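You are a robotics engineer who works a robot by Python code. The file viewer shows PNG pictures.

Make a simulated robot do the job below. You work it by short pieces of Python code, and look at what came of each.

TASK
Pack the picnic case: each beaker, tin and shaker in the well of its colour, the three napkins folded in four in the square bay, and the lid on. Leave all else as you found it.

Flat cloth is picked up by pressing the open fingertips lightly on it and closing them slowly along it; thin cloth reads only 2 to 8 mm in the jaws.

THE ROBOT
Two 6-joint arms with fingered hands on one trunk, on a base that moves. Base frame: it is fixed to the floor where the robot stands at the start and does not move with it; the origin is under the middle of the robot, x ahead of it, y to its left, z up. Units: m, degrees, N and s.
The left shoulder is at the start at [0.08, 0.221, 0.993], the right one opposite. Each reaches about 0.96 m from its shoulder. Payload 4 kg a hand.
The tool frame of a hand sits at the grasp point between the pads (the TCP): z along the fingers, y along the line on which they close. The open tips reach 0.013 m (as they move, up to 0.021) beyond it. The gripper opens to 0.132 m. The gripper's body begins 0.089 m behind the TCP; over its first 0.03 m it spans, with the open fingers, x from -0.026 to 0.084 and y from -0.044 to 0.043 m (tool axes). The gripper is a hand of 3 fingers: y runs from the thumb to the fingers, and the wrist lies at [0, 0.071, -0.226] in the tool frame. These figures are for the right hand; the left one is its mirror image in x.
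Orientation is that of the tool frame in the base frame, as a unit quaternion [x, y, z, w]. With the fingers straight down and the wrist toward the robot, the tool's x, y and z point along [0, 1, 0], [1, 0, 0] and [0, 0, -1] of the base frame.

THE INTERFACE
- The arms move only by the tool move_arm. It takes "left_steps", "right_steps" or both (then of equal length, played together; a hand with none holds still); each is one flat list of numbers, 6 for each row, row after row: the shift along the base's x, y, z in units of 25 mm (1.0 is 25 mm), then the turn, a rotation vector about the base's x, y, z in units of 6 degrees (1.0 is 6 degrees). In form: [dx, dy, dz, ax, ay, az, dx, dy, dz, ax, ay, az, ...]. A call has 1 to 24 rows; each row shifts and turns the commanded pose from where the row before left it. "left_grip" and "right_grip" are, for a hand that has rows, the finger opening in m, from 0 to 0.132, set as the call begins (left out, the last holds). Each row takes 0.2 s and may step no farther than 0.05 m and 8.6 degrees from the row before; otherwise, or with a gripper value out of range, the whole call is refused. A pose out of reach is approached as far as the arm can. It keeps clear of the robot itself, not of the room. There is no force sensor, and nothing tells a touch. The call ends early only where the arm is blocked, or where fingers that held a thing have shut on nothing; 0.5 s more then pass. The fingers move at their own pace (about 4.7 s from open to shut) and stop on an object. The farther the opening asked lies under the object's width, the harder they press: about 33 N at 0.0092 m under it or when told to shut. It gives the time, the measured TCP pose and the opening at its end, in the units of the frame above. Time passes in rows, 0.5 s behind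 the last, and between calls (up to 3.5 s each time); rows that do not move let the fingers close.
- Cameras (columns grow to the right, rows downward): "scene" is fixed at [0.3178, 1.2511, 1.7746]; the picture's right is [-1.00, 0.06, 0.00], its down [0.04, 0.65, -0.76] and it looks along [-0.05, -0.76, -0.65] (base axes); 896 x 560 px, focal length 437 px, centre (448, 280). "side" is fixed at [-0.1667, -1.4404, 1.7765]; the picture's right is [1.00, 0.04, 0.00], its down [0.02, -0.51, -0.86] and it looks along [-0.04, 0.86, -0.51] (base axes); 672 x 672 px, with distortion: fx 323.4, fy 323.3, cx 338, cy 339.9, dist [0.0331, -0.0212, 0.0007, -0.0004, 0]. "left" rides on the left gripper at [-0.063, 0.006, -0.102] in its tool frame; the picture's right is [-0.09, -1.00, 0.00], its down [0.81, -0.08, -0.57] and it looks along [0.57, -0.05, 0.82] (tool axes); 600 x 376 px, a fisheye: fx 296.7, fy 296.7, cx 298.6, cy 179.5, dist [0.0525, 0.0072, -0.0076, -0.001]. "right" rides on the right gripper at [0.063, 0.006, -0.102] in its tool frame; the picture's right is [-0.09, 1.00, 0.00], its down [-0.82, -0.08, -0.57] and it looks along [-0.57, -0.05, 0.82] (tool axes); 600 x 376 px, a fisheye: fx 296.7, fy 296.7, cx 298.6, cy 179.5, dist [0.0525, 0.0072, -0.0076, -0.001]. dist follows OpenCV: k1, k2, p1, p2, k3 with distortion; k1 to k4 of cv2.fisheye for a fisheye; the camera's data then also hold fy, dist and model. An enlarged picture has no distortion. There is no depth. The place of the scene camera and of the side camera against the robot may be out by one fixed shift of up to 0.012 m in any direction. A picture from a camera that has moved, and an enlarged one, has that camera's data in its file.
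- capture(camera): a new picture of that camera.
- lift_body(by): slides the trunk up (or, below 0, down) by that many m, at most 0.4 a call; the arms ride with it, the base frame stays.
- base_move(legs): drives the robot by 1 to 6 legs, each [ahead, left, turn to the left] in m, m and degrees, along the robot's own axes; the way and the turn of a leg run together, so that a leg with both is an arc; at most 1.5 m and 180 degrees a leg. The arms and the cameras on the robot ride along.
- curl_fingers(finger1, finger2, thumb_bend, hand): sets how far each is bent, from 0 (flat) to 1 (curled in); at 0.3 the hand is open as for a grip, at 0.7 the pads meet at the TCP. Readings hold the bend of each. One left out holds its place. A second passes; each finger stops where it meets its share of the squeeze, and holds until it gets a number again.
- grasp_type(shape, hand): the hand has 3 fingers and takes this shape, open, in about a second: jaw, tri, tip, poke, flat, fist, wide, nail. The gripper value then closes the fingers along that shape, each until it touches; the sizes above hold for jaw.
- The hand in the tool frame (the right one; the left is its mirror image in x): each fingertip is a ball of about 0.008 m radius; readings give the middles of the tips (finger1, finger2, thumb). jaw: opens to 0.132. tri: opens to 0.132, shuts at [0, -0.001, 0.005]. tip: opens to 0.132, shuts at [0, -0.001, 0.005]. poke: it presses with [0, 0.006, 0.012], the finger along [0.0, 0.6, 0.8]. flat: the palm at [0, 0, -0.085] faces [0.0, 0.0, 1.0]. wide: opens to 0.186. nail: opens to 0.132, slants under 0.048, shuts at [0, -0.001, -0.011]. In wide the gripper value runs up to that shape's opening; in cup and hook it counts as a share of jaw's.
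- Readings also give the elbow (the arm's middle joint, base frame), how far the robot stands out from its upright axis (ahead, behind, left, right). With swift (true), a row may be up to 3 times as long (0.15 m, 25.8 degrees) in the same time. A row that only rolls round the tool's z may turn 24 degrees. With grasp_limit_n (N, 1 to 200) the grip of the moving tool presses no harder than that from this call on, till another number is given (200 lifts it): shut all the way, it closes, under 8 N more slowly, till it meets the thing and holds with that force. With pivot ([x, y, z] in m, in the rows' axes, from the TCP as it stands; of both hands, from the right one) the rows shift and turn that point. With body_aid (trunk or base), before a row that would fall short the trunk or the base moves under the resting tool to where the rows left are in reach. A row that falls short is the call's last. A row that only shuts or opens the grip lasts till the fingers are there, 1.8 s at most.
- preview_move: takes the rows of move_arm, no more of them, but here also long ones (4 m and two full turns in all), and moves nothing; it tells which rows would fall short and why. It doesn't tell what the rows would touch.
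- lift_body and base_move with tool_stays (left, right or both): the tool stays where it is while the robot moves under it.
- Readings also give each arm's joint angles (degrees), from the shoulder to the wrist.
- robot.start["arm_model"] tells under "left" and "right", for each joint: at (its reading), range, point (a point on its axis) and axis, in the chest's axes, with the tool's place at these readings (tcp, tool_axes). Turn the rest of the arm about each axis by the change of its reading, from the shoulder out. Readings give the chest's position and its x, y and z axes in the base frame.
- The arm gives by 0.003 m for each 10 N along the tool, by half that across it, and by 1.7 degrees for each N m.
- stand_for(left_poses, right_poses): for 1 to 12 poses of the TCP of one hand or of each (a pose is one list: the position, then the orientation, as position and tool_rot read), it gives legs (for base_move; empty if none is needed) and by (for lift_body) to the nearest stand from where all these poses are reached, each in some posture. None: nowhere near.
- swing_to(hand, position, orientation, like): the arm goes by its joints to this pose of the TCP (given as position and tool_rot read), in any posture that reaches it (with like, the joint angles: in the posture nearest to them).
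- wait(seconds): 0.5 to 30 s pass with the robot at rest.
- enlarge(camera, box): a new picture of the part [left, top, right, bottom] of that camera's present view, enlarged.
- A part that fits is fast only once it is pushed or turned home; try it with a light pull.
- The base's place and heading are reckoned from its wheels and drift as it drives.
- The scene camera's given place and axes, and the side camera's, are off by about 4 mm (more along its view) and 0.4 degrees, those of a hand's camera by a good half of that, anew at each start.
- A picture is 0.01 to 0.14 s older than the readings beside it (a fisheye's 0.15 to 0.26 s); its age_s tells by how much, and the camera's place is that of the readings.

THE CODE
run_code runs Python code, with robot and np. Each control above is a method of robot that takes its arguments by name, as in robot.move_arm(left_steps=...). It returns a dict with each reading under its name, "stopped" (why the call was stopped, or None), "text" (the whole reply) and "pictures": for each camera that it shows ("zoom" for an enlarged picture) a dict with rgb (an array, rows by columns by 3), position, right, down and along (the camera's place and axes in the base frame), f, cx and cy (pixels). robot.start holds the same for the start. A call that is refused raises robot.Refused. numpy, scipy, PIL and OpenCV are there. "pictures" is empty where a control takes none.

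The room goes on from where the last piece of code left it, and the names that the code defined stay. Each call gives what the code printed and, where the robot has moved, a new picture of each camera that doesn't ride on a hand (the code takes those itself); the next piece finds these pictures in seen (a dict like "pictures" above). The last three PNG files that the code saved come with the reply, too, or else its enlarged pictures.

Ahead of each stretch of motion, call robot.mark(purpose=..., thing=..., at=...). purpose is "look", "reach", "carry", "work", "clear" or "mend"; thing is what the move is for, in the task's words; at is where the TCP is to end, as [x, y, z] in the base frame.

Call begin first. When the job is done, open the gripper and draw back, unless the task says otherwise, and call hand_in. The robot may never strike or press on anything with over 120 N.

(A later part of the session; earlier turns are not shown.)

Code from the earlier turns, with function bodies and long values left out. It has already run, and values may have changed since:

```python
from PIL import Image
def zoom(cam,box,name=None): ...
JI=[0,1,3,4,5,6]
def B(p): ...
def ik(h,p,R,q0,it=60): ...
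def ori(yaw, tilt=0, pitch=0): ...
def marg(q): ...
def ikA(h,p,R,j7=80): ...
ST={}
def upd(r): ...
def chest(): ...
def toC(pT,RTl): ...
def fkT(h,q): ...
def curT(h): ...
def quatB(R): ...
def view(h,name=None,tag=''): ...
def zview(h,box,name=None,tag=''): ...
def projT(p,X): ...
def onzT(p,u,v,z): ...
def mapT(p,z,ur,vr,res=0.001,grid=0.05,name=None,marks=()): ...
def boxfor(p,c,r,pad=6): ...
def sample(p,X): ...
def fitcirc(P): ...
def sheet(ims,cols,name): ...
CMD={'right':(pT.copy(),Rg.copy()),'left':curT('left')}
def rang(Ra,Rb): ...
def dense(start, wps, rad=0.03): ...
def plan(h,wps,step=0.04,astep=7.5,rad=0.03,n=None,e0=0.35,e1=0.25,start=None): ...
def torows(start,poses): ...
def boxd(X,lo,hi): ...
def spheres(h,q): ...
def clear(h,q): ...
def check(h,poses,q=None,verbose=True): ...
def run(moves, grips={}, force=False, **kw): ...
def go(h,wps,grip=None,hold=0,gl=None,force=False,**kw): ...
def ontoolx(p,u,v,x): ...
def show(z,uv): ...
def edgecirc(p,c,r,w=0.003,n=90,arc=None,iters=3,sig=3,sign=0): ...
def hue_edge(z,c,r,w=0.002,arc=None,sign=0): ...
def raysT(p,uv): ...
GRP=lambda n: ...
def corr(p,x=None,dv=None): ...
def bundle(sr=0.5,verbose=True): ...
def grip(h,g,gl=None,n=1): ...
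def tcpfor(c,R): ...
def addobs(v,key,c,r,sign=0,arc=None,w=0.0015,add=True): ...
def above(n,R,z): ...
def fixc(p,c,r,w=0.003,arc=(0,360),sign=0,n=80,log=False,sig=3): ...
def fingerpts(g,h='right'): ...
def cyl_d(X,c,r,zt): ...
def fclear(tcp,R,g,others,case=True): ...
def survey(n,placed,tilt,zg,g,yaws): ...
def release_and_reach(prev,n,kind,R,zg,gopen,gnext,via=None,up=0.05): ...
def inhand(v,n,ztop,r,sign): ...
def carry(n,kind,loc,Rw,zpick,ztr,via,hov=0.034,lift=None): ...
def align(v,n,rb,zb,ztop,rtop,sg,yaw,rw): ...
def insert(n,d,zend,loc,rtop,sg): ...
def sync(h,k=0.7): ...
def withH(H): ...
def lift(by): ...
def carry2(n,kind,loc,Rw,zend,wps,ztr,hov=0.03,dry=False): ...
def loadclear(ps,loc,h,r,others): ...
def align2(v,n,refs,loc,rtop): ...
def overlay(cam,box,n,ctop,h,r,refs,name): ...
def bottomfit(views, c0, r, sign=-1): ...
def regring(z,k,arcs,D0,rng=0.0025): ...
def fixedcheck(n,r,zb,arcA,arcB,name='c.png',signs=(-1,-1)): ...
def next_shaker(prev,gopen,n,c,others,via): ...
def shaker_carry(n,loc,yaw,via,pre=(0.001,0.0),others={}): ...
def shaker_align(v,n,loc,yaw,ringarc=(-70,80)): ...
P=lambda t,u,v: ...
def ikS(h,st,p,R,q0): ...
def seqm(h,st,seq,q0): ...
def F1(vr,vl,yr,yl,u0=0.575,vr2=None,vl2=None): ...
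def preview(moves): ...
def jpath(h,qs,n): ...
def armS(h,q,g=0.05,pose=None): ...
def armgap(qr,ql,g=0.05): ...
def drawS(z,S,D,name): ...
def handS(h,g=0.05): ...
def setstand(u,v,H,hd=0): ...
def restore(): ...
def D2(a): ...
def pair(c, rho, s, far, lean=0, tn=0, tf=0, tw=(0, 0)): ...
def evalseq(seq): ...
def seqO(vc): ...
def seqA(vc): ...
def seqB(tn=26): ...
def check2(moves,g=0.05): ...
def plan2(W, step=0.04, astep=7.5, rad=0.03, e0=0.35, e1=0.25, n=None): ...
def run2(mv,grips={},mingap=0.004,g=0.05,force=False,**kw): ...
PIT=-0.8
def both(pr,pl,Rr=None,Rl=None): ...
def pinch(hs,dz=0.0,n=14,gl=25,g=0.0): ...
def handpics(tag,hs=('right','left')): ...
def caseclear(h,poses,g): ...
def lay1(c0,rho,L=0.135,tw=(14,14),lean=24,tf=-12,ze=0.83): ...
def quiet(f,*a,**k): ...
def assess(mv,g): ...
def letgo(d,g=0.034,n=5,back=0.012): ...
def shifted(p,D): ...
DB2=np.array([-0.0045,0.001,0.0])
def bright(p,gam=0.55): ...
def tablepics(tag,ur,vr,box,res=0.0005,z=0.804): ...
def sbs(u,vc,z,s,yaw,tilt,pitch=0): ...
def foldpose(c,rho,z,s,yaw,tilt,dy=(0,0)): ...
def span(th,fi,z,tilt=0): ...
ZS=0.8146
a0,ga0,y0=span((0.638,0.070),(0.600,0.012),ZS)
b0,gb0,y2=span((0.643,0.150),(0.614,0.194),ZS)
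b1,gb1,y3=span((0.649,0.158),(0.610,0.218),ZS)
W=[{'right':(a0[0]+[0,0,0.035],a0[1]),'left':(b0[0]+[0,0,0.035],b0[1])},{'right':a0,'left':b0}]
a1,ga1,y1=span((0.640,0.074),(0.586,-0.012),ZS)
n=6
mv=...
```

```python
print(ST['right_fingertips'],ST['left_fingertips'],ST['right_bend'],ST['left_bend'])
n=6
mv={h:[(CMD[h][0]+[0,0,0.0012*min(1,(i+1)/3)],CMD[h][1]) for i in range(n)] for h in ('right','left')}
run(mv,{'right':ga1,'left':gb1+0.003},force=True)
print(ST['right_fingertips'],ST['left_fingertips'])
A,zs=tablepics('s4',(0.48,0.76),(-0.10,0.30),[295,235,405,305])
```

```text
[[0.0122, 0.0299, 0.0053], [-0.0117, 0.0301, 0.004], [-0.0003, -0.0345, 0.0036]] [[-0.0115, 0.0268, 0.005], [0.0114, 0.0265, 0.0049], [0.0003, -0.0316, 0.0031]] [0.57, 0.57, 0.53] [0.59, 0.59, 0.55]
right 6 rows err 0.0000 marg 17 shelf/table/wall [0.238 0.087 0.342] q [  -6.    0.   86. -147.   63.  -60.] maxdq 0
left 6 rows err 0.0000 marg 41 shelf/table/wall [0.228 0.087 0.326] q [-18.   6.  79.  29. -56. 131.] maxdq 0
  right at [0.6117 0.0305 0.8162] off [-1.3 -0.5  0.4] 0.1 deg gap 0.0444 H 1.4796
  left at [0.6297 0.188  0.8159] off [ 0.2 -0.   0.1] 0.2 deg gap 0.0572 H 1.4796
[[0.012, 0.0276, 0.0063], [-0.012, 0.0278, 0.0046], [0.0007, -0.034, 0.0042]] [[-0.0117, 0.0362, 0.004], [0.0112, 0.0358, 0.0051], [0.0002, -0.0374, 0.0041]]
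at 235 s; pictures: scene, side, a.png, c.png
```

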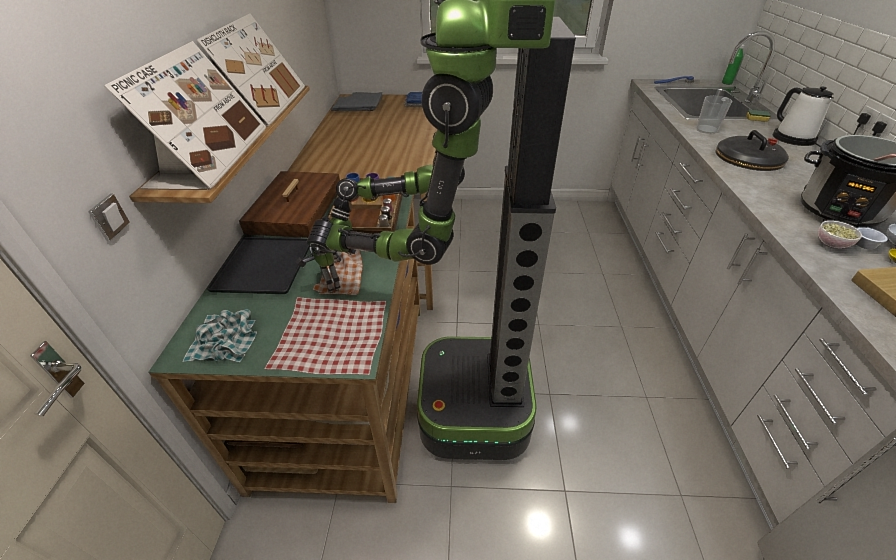

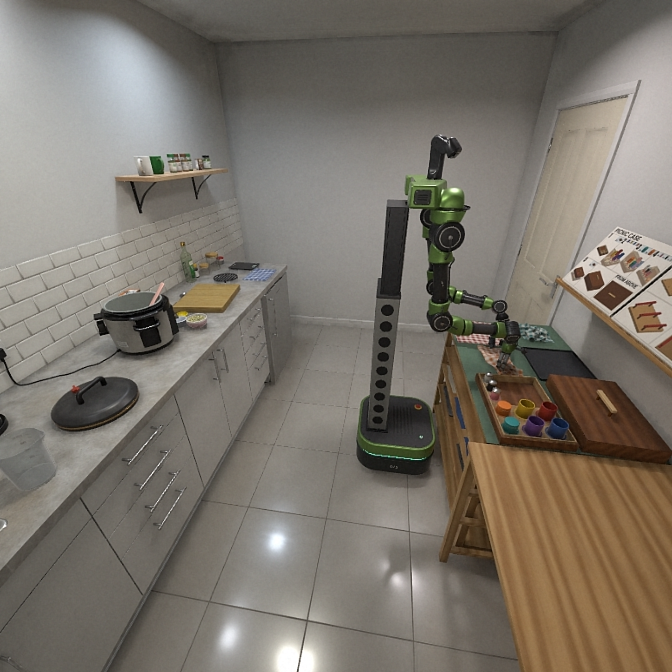

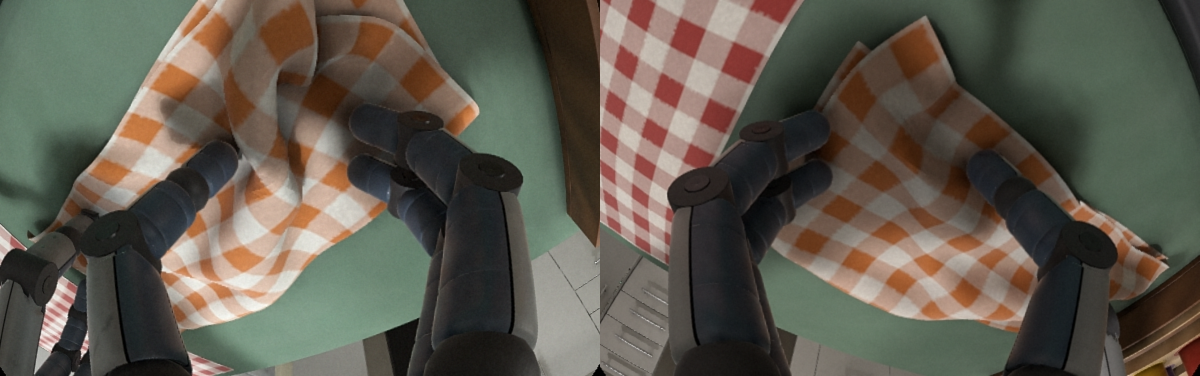

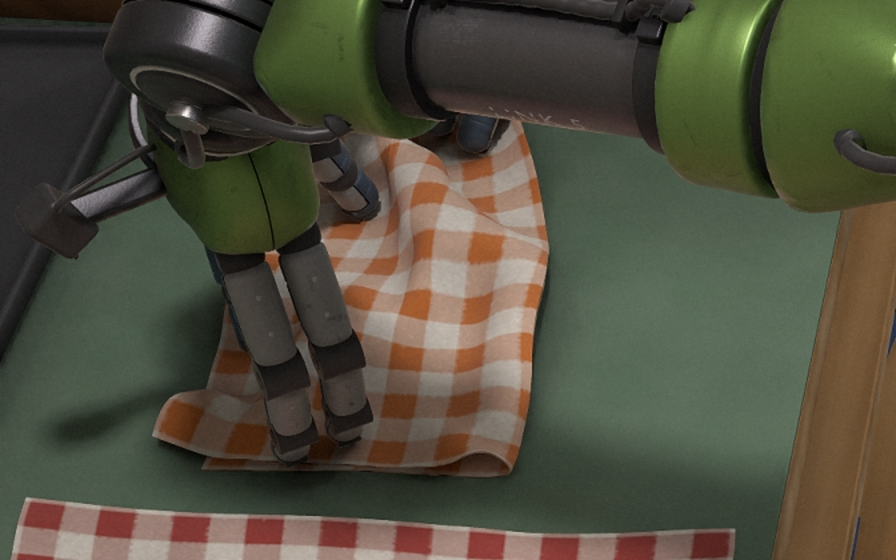

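```python
n=6
mv={'right':[(CMD['right'][0]+[0,0,0.0012*min(1,(i+1)/3)],CMD['right'][1]) for i in range(n)],
    'left':[(CMD['left'][0]+[-0.016*(i+1)/n,0.001*(i+1)/n,-0.0008],CMD['left'][1]) for i in range(n)]}
run2(mv,{'right':ga1},g=0.06,force=True)
print(ST['right_fingertips'],ST['left_fingertips'])
A,zs=tablepics('s5',(0.48,0.76),(-0.10,0.30),[295,235,405,305])
```

```text
right 6 rows err 0.0000 marg 17 shelf/table/wall [0.238 0.088 0.342] q [  -6.   -0.   86. -147.   63.  -60.] maxdq 0
left 6 rows err 0.0000 marg 41 shelf/table/wall [0.231 0.087 0.329] q [-19.   3.  82.  28. -56. 131.] maxdq 1
arm gap 0.036 at row 4 (np.int64(39), np.int64(39))
right 6 rows err 0.0000 marg 17 shelf/table/wall [0.238 0.088 0.342] q [  -6.   -0.   86. -147.   63.  -60.] maxdq 0
left 6 rows err 0.0000 marg 41 shelf/table/wall [0.231 0.087 0.329] q [-19.   3.  82.  28. -56. 131.] maxdq 1
  right at [0.6122 0.0304 0.8168] off [-0.8 -0.6 -0.2] 0.3 deg gap 0.0385 H 1.4796
  left at [0.615  0.1884 0.8153] off [ 1.5 -0.6  0.3] 0.2 deg gap 0.0574 H 1.4796
[[0.0122, 0.0251, 0.0048], [-0.0114, 0.0243, 0.0054], [0.0008, -0.0311, 0.004]] [[-0.0117, 0.0362, 0.004], [0.0123, 0.0371, 0.0052], [0.0002, -0.0374, 0.0041]]
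at 237 s; pictures: scene, side, a.png, c.png
```

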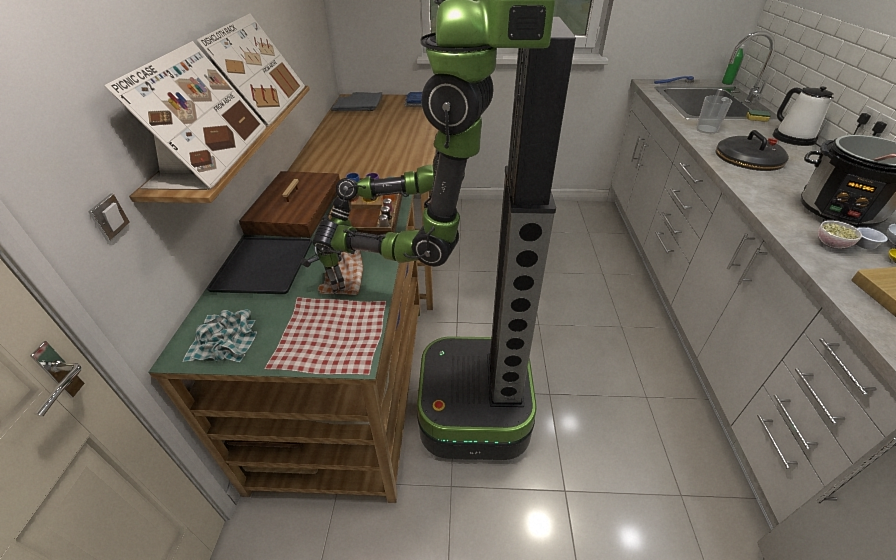

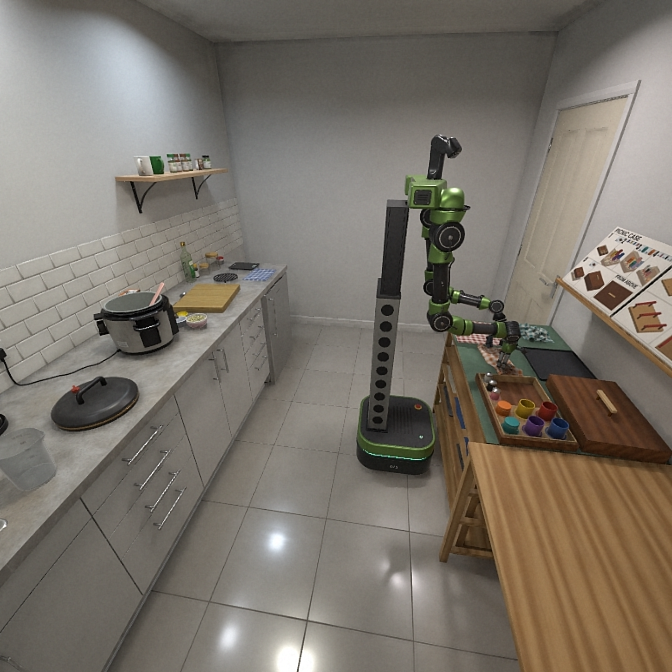

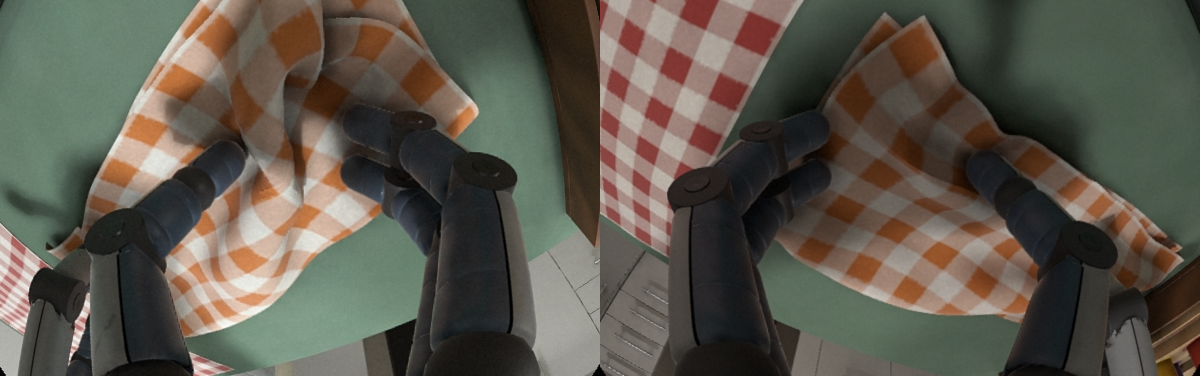

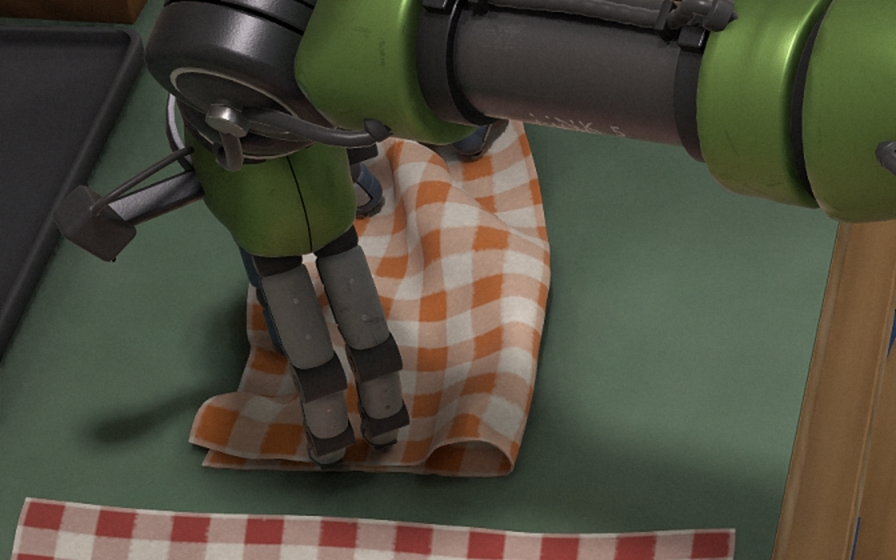

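```python
print(ga1); print(ST.get('text','')[:1500])
print(ST['right_bend'],ST['left_bend'])
zr=zview('right',[170,20,430,280],'a.png','s5'); zl=zview('left',[150,0,500,290],'c.png','s5')
zd=zoom('side',[465,325,545,385],'d.png')
```

```text
0.08454801819828885

[0.59, 0.6, 0.57] [0.53, 0.53, 0.52]
at 237 s; pictures: a.png, c.png, d.png
```

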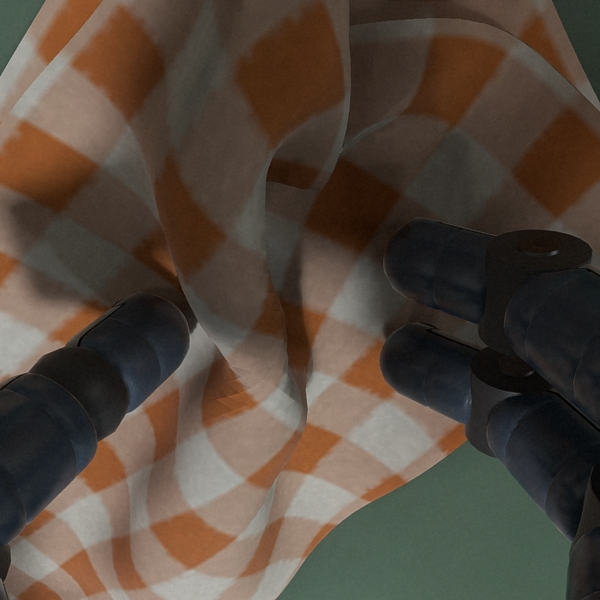

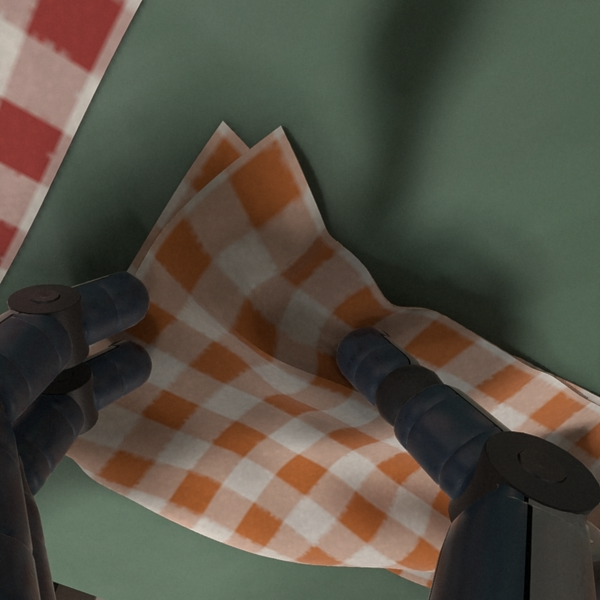

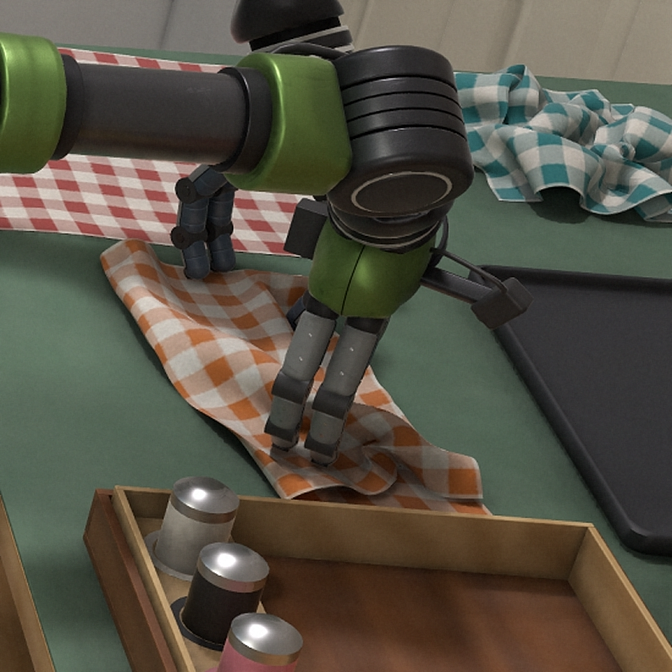

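```python
n=9
p0=CMD['right'][0].copy(); d=D2(-122)
mv={'right':[(p0+d*0.006*(i+1)/n+[0,0,-0.0005],CMD['right'][1]) for i in range(n)]}
r=run(mv,{'right':0.092},force=True)
print(r['text'][:1200])
A,zs=tablepics('s6',(0.48,0.76),(-0.10,0.30),[295,235,405,305])
```

```text
right 9 rows err 0.0000 marg 17 shelf/table/wall [0.238 0.089 0.343] q [  -6.   -1.   87. -146.   64.  -61.] maxdq 0
  right at [0.6098 0.0264 0.8167] off [-0.   0.5  0.2] 0.1 deg gap 0.0906 H 1.4796
clock: 239.1
left_position: [0.6312, 0.123, 0.8153]
left_tool_rot: [-0.233, 0.973, 0.008, -0.002]
left_finger_gap: 0.0572
left_shape: jaw
left_bend: [0.53, 0.53, 0.53]
left_fingertips: [[-0.0117, 0.0362, 0.004], [0.0123, 0.0371, 0.0052], [0.0002, -0.0374, 0.0041]]
left_joint angles: [-18.8, 3.3, 0.0, 82.2, 28.3, -56.5, 131.5]
left_elbow: [0.291, 0.322, 1.1079]
right_position: [0.6092, -0.0375, 0.8167]
right_tool_rot: [0.945, -0.327, -0.003, 0.007]
right_finger_gap: 0.0906
right_shape: jaw
right_bend: [0.42, 0.43, 0.43]
right_fingertips: [[0.0116, 0.0547, 0.0047], [-0.0125, 0.0524, 0.0047], [0.0001, -0.0546, 0.0039]]
right_joint angles: [-5.9, -0.7, 0.0, 87.1, -146.7, 63.7, -60.5]
right_elbow: [0.227, -0.092, 1.104]
right joints allow a turn about the tool's z of: [20.0, -90.0]
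trunk travel left (down, up): [-0.732, 0.108]
robot x, y, heading: [0.1345, 0.1372, -5.5]
stands out: [0.57, 0.29, 0.31, 0.3]
chest position: [0.1385, 0.1343, 1.4796]
chest axes: [[0.9953, -0.0964, -0.0019], [0.0964, 0.9953, 0.0002], [0.0019, -0.0004, 1.0]]
at 239 s; pictures: scene, side, a.png, c.png
```

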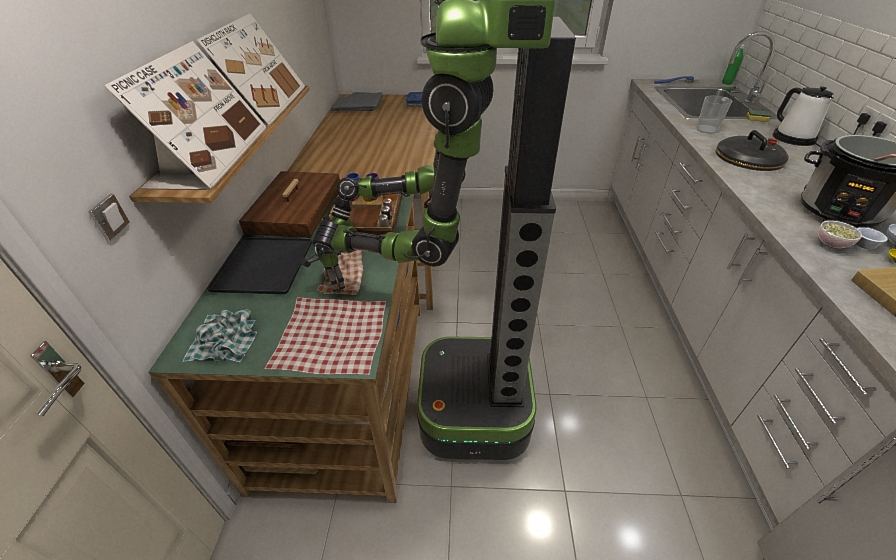

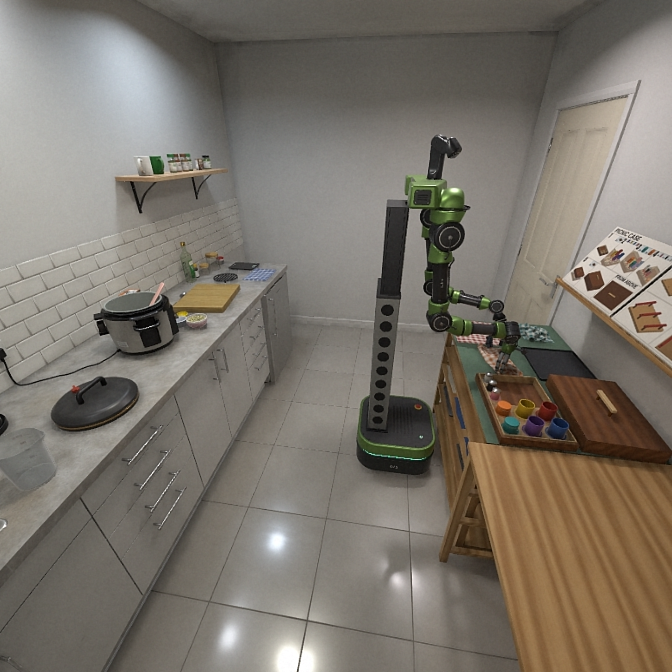

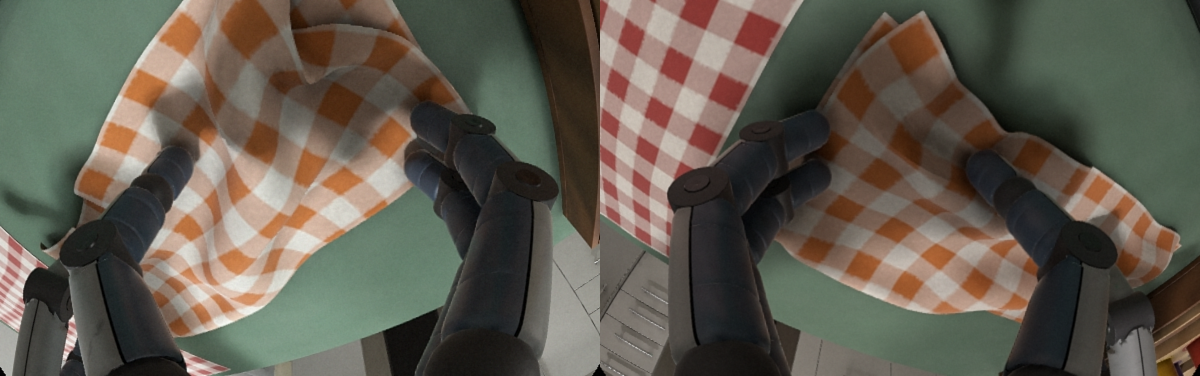

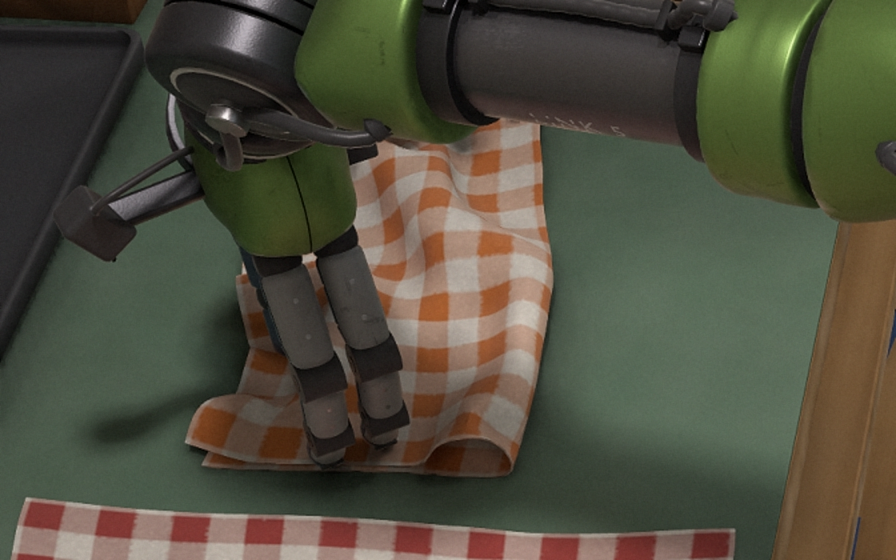

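```python
robot.mark(purpose='reach',thing='orange napkin',at=B([0.57,0.07,0.93]).tolist())
W=[{h:(CMD[h][0]+[0,0,0.035],CMD[h][1]) for h in ('right','left')},
   {'right':(np.array([0.575,0.055,0.93]),ori(-88,0,PIT)),'left':(np.array([0.625,0.225,0.93]),ori(100,0,PIT))}]
mv=plan2(W,step=0.025,rad=0.015)
run2(mv,{},g=0.09)
A,zs=tablepics('s7',(0.48,0.76),(-0.10,0.30),[295,235,405,305],res=0.0008); I=Image.open('b.png'); I.save('d.png')
zd=zoom('side',[465,325,545,385],'e.png')
```

```text
right 9 rows err 0.0001 marg 16 shelf/table/wall [0.207 0.099 0.345] q [  -9.    0.  105. -141.   97.  -75.] maxdq 6
left 9 rows err 0.0001 marg 27 shelf/table/wall [0.171 0.097 0.32 ] q [-11.   6.  97.  36. -88. 115.] maxdq 5
arm gap 0.036 at row 3 (np.int64(39), np.int64(39))
right 9 rows err 0.0001 marg 16 shelf/table/wall [0.207 0.099 0.345] q [  -9.    0.  105. -141.   97.  -75.] maxdq 6
left 9 rows err 0.0001 marg 27 shelf/table/wall [0.171 0.097 0.32 ] q [-11.   6.  97.  36. -88. 115.] maxdq 5
  right at [0.574  0.0546 0.9303] off [-1.  -0.4  0.3] 0.3 deg gap 0.0906 H 1.4796
  left at [0.6255 0.2247 0.9306] off [ 0.5 -0.3  0.6] 0.3 deg gap 0.0579 H 1.4796
at 242 s; pictures: scene, side, b.png, d.png, e.png
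```

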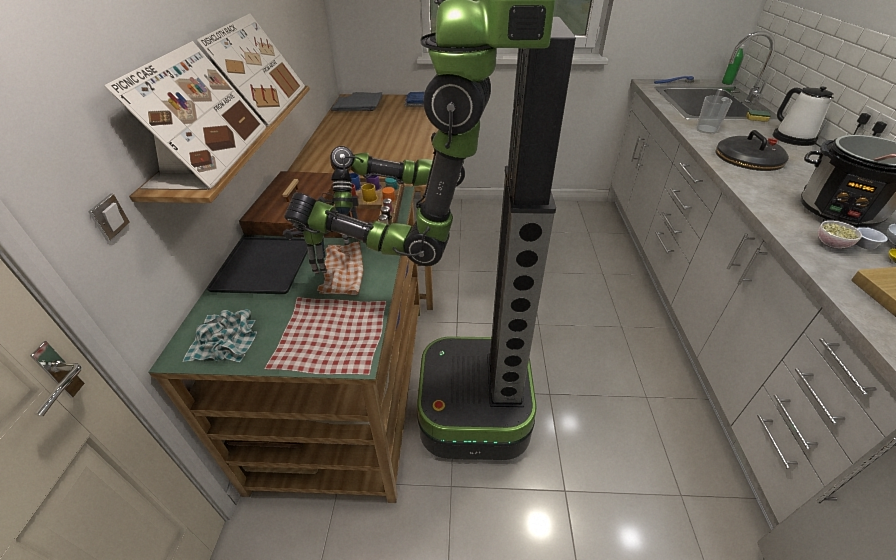

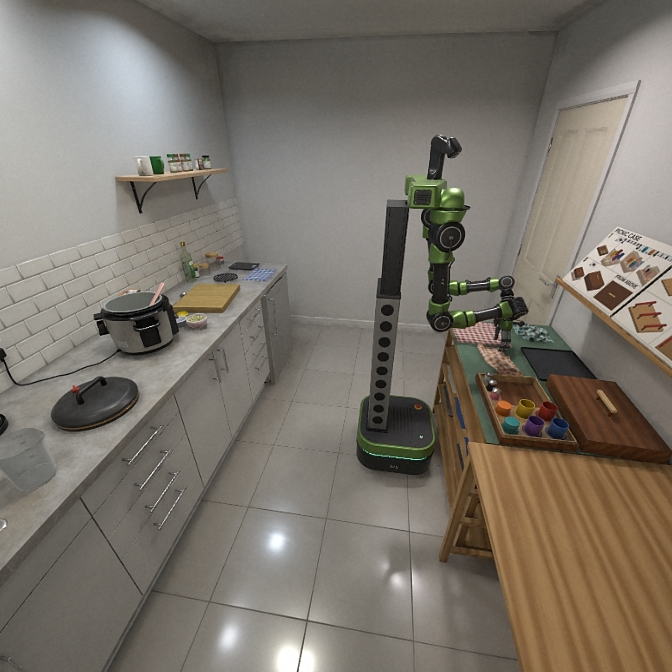

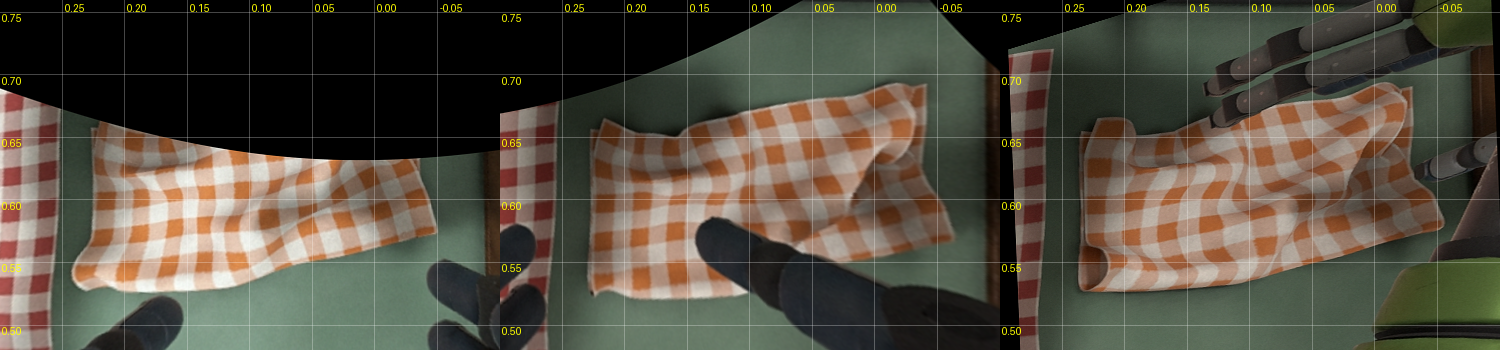

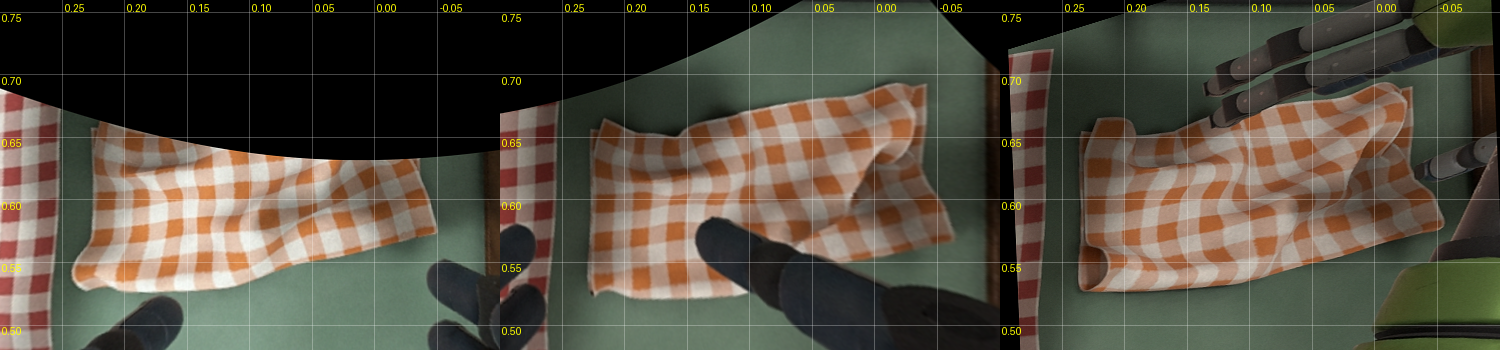

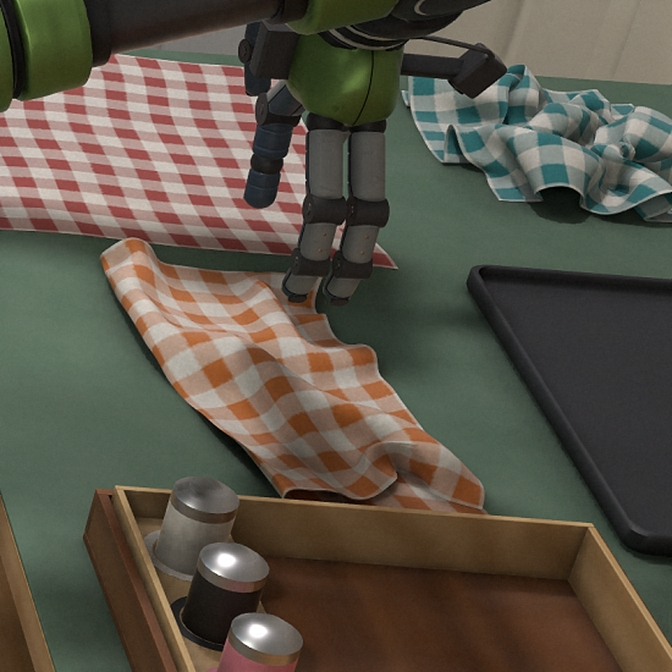

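```python
Pn=np.array([0.562,0.088,0.8146]); RN=ori(-85,0,PIT)
robot.mark(purpose='reach',thing='orange napkin',at=B(Pn).tolist())
mv=plan2([{'right':(Pn+[0,0,0.04],RN)},{'right':(Pn,RN)}],step=0.022)
run2(mv,{'right':0.058},g=0.07,force=True)
handpics('s8')
```

```text
right 8 rows err 0.0001 marg 19 shelf/table/wall [0.21  0.087 0.369] q [ -14.   -0.   86. -141.   81.  -86.] maxdq 4
arm gap 0.050 at row 4 (np.int64(56), np.int64(39))
right 8 rows err 0.0001 marg 19 shelf/table/wall [0.21  0.087 0.369] q [ -14.   -0.   86. -141.   81.  -86.] maxdq 4
  right at [0.5615 0.088  0.8152] off [-0.5 -0.   0.6] 0.1 deg gap 0.0572 H 1.4796
at 244 s; pictures: scene, side, a.png, b.png
```

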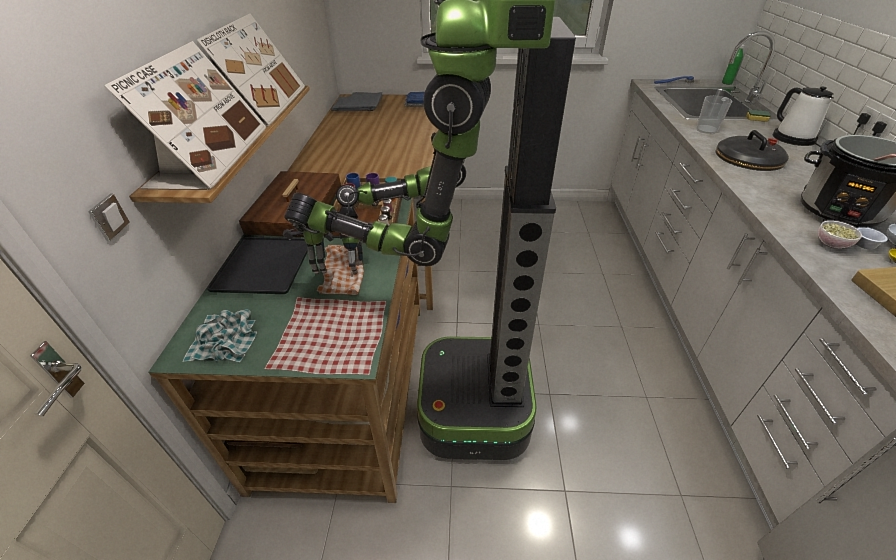

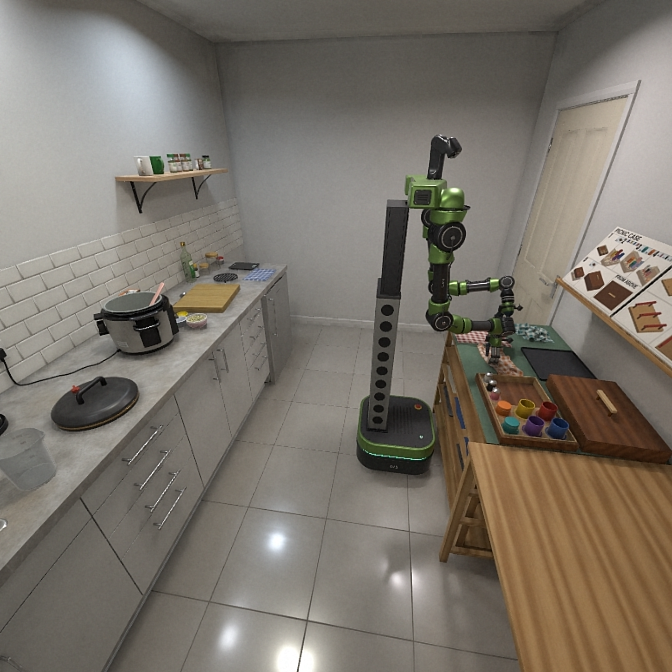

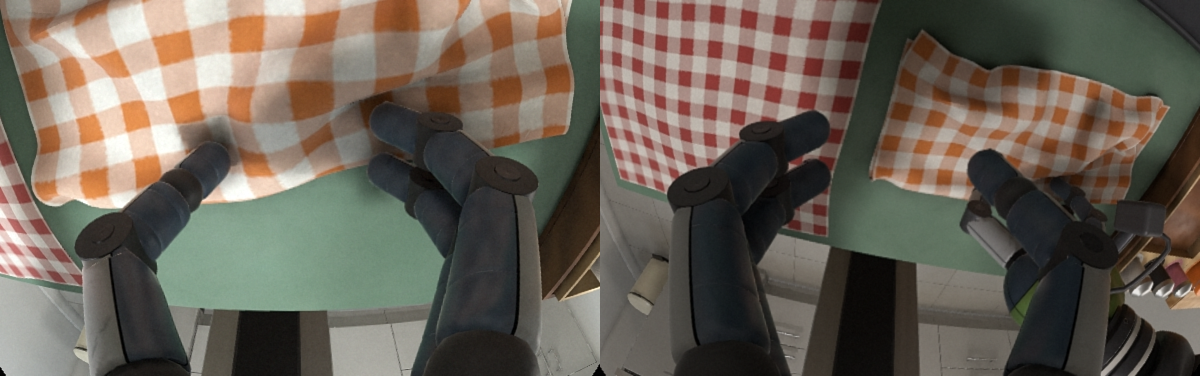

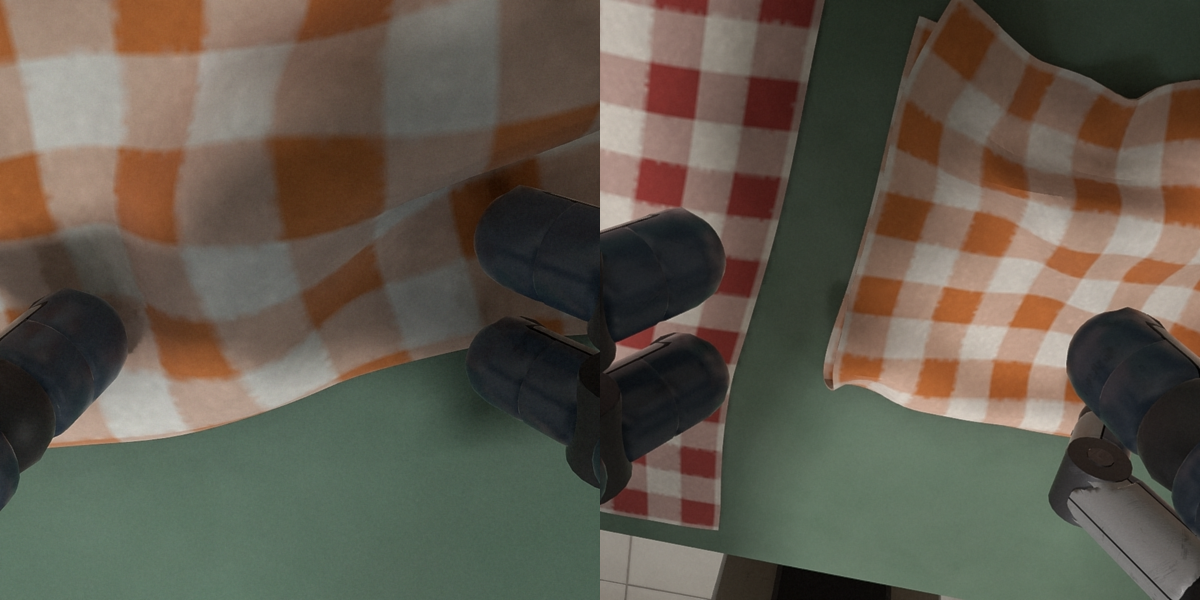

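```python
robot.mark(purpose='work',thing='orange napkin (second fold)',at=B(Pn).tolist())
pinch(['right'],dz=0.0,n=12,gl=25)
handpics('s9'); zs=zoom('scene',[295,235,405,305],'c.png')
```

```text
right gap 0.0 [[0.0119, 0.0072, 0.0051], [-0.0116, 0.0059, 0.0062], [-0.0007, -0.0073, 0.0037]] [0.5613 0.0877 0.816 ] off [-0.7 -0.3  1.4]
at 249 s; pictures: scene, side, a.png, b.png, c.png
```

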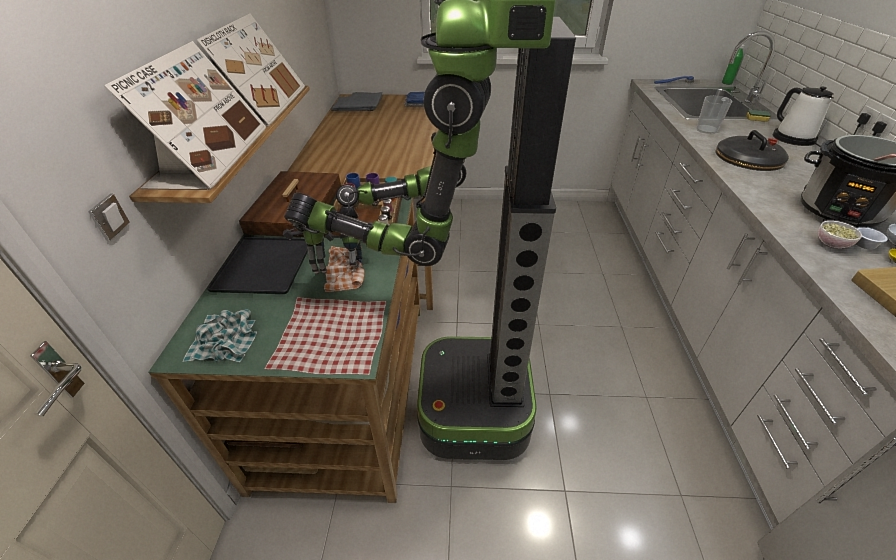

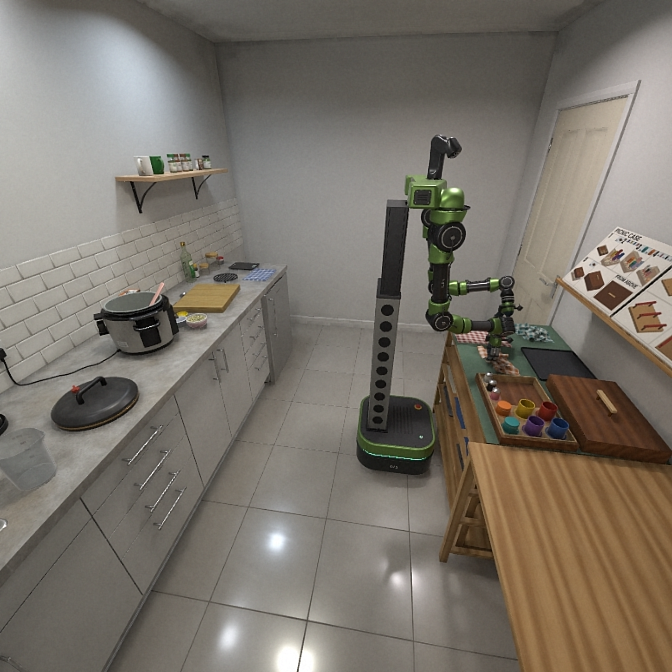

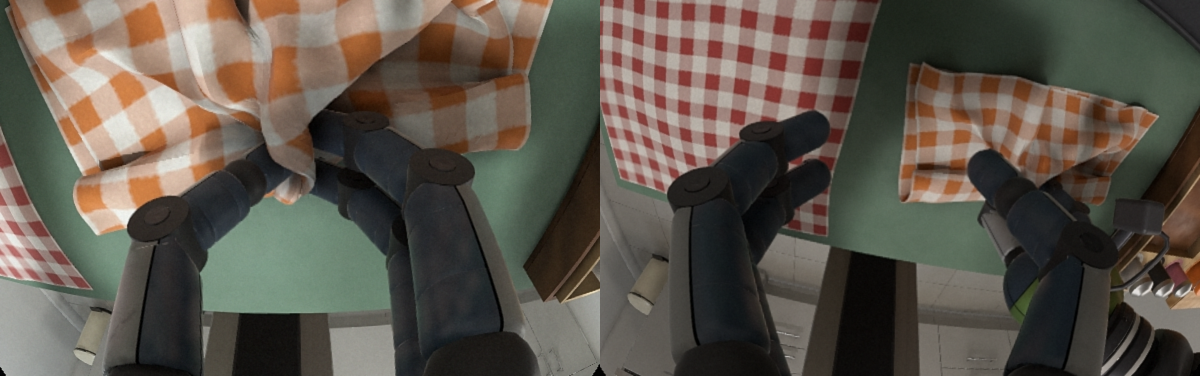

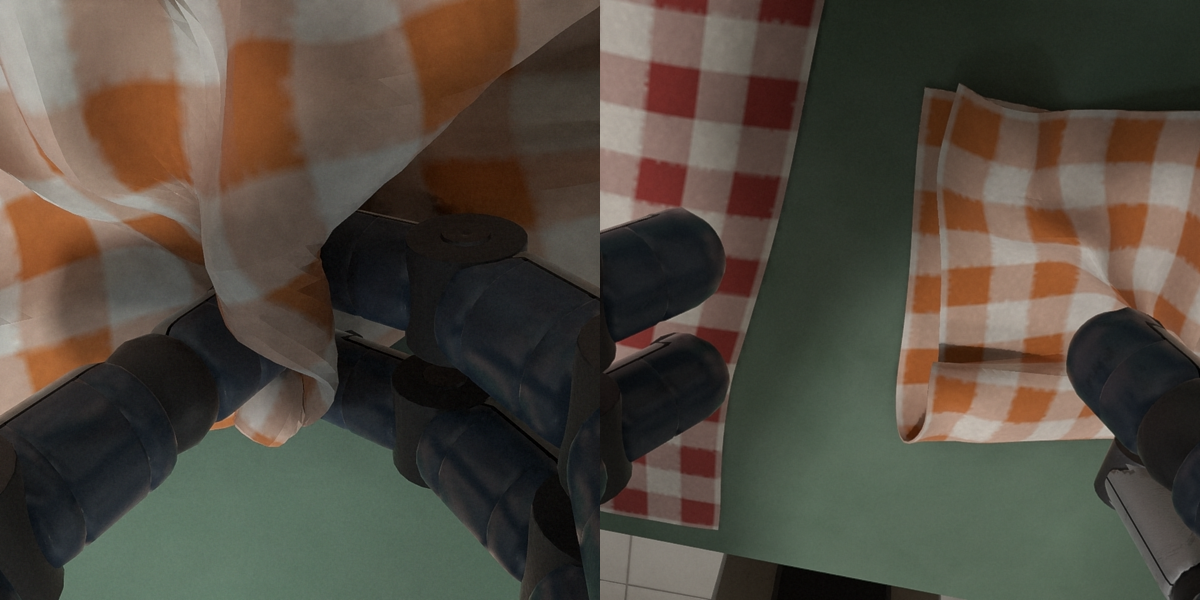

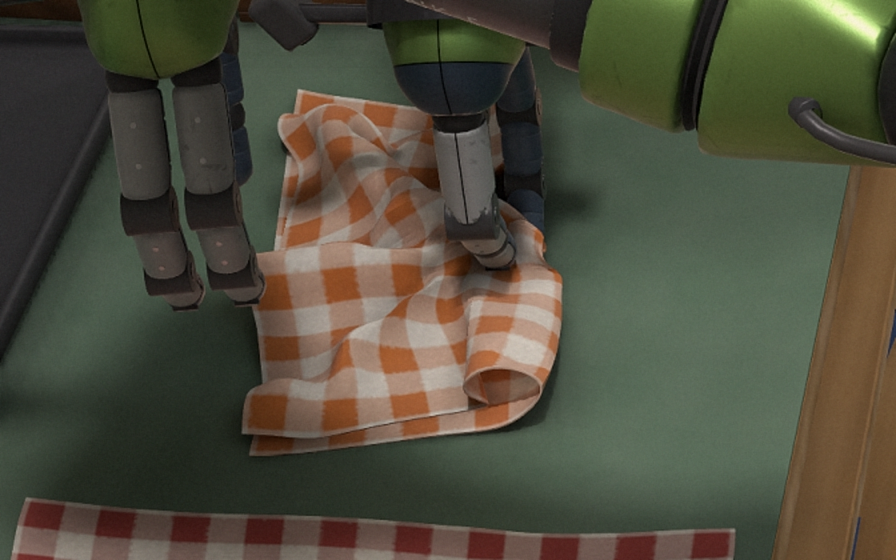

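```python
zl=zview('left',[270,30,570,240],'a.png','s9'); zd=zoom('side',[470,335,540,385],'c.png')
Is=[mapT(corr(zl),0.804,(0.48,0.76),(-0.10,0.30),res=0.0006),mapT(shifted(zs,DB2),0.804,(0.48,0.76),(-0.10,0.30),res=0.0006)]; sheet(Is,2,'d.png')
```

```text
at 249 s; pictures: a.png, c.png, d.png
```

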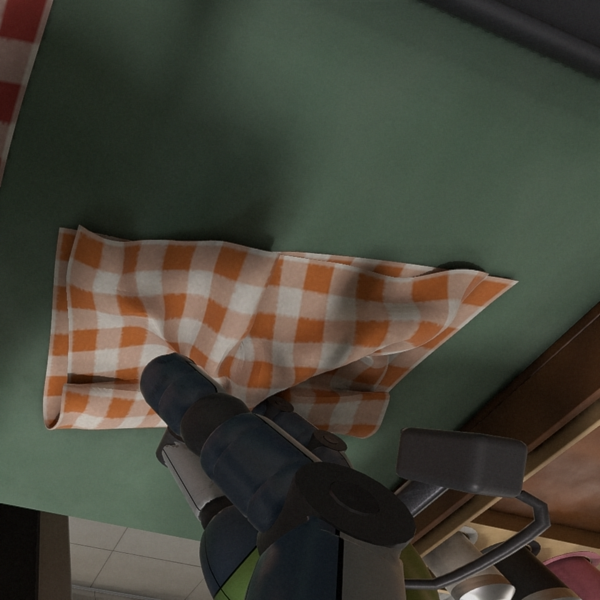

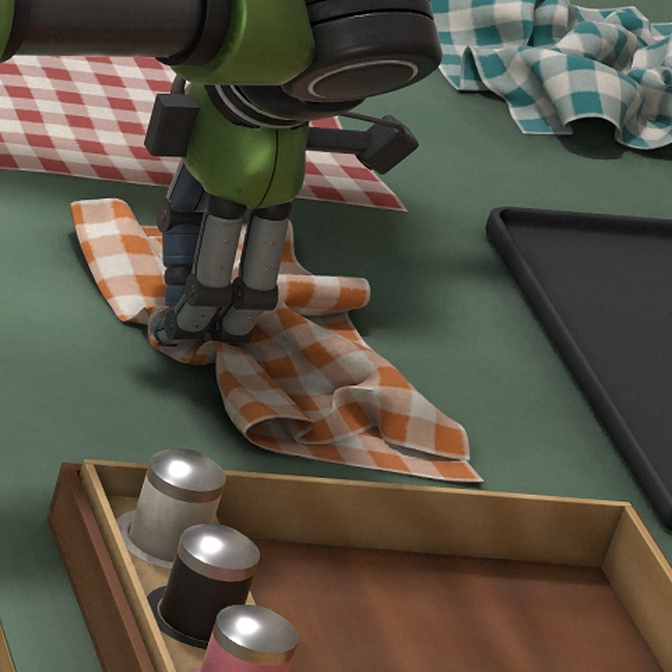

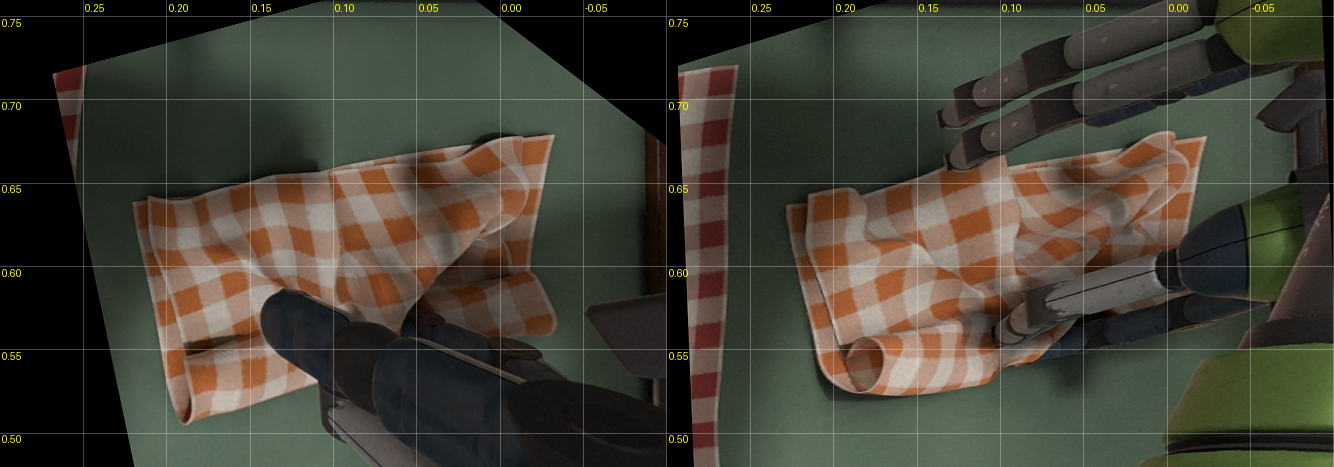

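```python
for tn in (30,35,40):
  for tl_ in (2,-5,-10):
    pr=(Pn+[0,0,0.012],ori(-85,tn,0)); pl=(np.array([0.640,0.108,0.821]),ori(100,-tl_,0))
    qr,e1=ik('right',*toC(*pr),np.array(ST['right_joint angles'])); ql,e2=ik('left',*toC(*pl),np.array(ST['left_joint angles']))
    print(tn,tl_,round(e1,4),round(e2,4),int(marg(qr)),int(marg(ql)),qr[JI].round(),ql[JI].round(),armgap(qr,ql,0.045))
```

```text
30 2 0.0001 0.0001 27 53 [ -17.  -16.   98. -137.   53. -107.] [-25.  14.  69.  36. -61. 113.] (np.float64(-0.0004182007039947363), np.int64(55), np.int64(63))
30 -5 0.0001 0.0 27 48 [ -17.  -16.   98. -137.   53. -107.] [-23.  18.  63.  39. -66. 113.] (np.float64(0.015331675475474692), np.int64(55), np.int64(63))
30 -10 0.0001 0.0 27 46 [ -17.  -16.   98. -137.   53. -107.] [-22.  22.  57.  41. -69. 113.] (np.float64(0.02591758051001869), np.int64(55), np.int64(61))
35 2 0.0 0.0001 29 53 [ -18.  -18.   97. -134.   47. -112.] [-25.  14.  69.  36. -61. 113.] (np.float64(0.010197426909347359), np.int64(55), np.int64(63))
35 -5 0.0 0.0 29 48 [ -18.  -18.   97. -134.   47. -112.] [-23.  18.  63.  39. -66. 113.] (np.float64(0.02627746322949527), np.int64(55), np.int64(63))
35 -10 0.0 0.0 29 46 [ -18.  -18.   97. -134.   47. -112.] [-22.  22.  57.  41. -69. 113.] (np.float64(0.03680791929514053), np.int64(55), np.int64(61))
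40 2 0.0001 0.0001 33 53 [ -19.  -20.   97. -130.   41. -119.] [-25.  14.  69.  36. -61. 113.] (np.float64(0.02113609314720473), np.int64(55), np.int64(63))
40 -5 0.0001 0.0 33 48 [ -19.  -20.   97. -130.   41. -119.] [-23.  18.  63.  39. -66. 113.] (np.float64(0.03741860884984015), np.int64(55), np.int64(63))
40 -10 0.0001 0.0 33 46 [ -19.  -20.   97. -130.   41. -119.] [-22.  22.  57.  41. -69. 113.] (np.float64(0.04124513560373048), np.int64(30), np.int64(0))
at 249 s; pictures: none, as the robot has not moved
```

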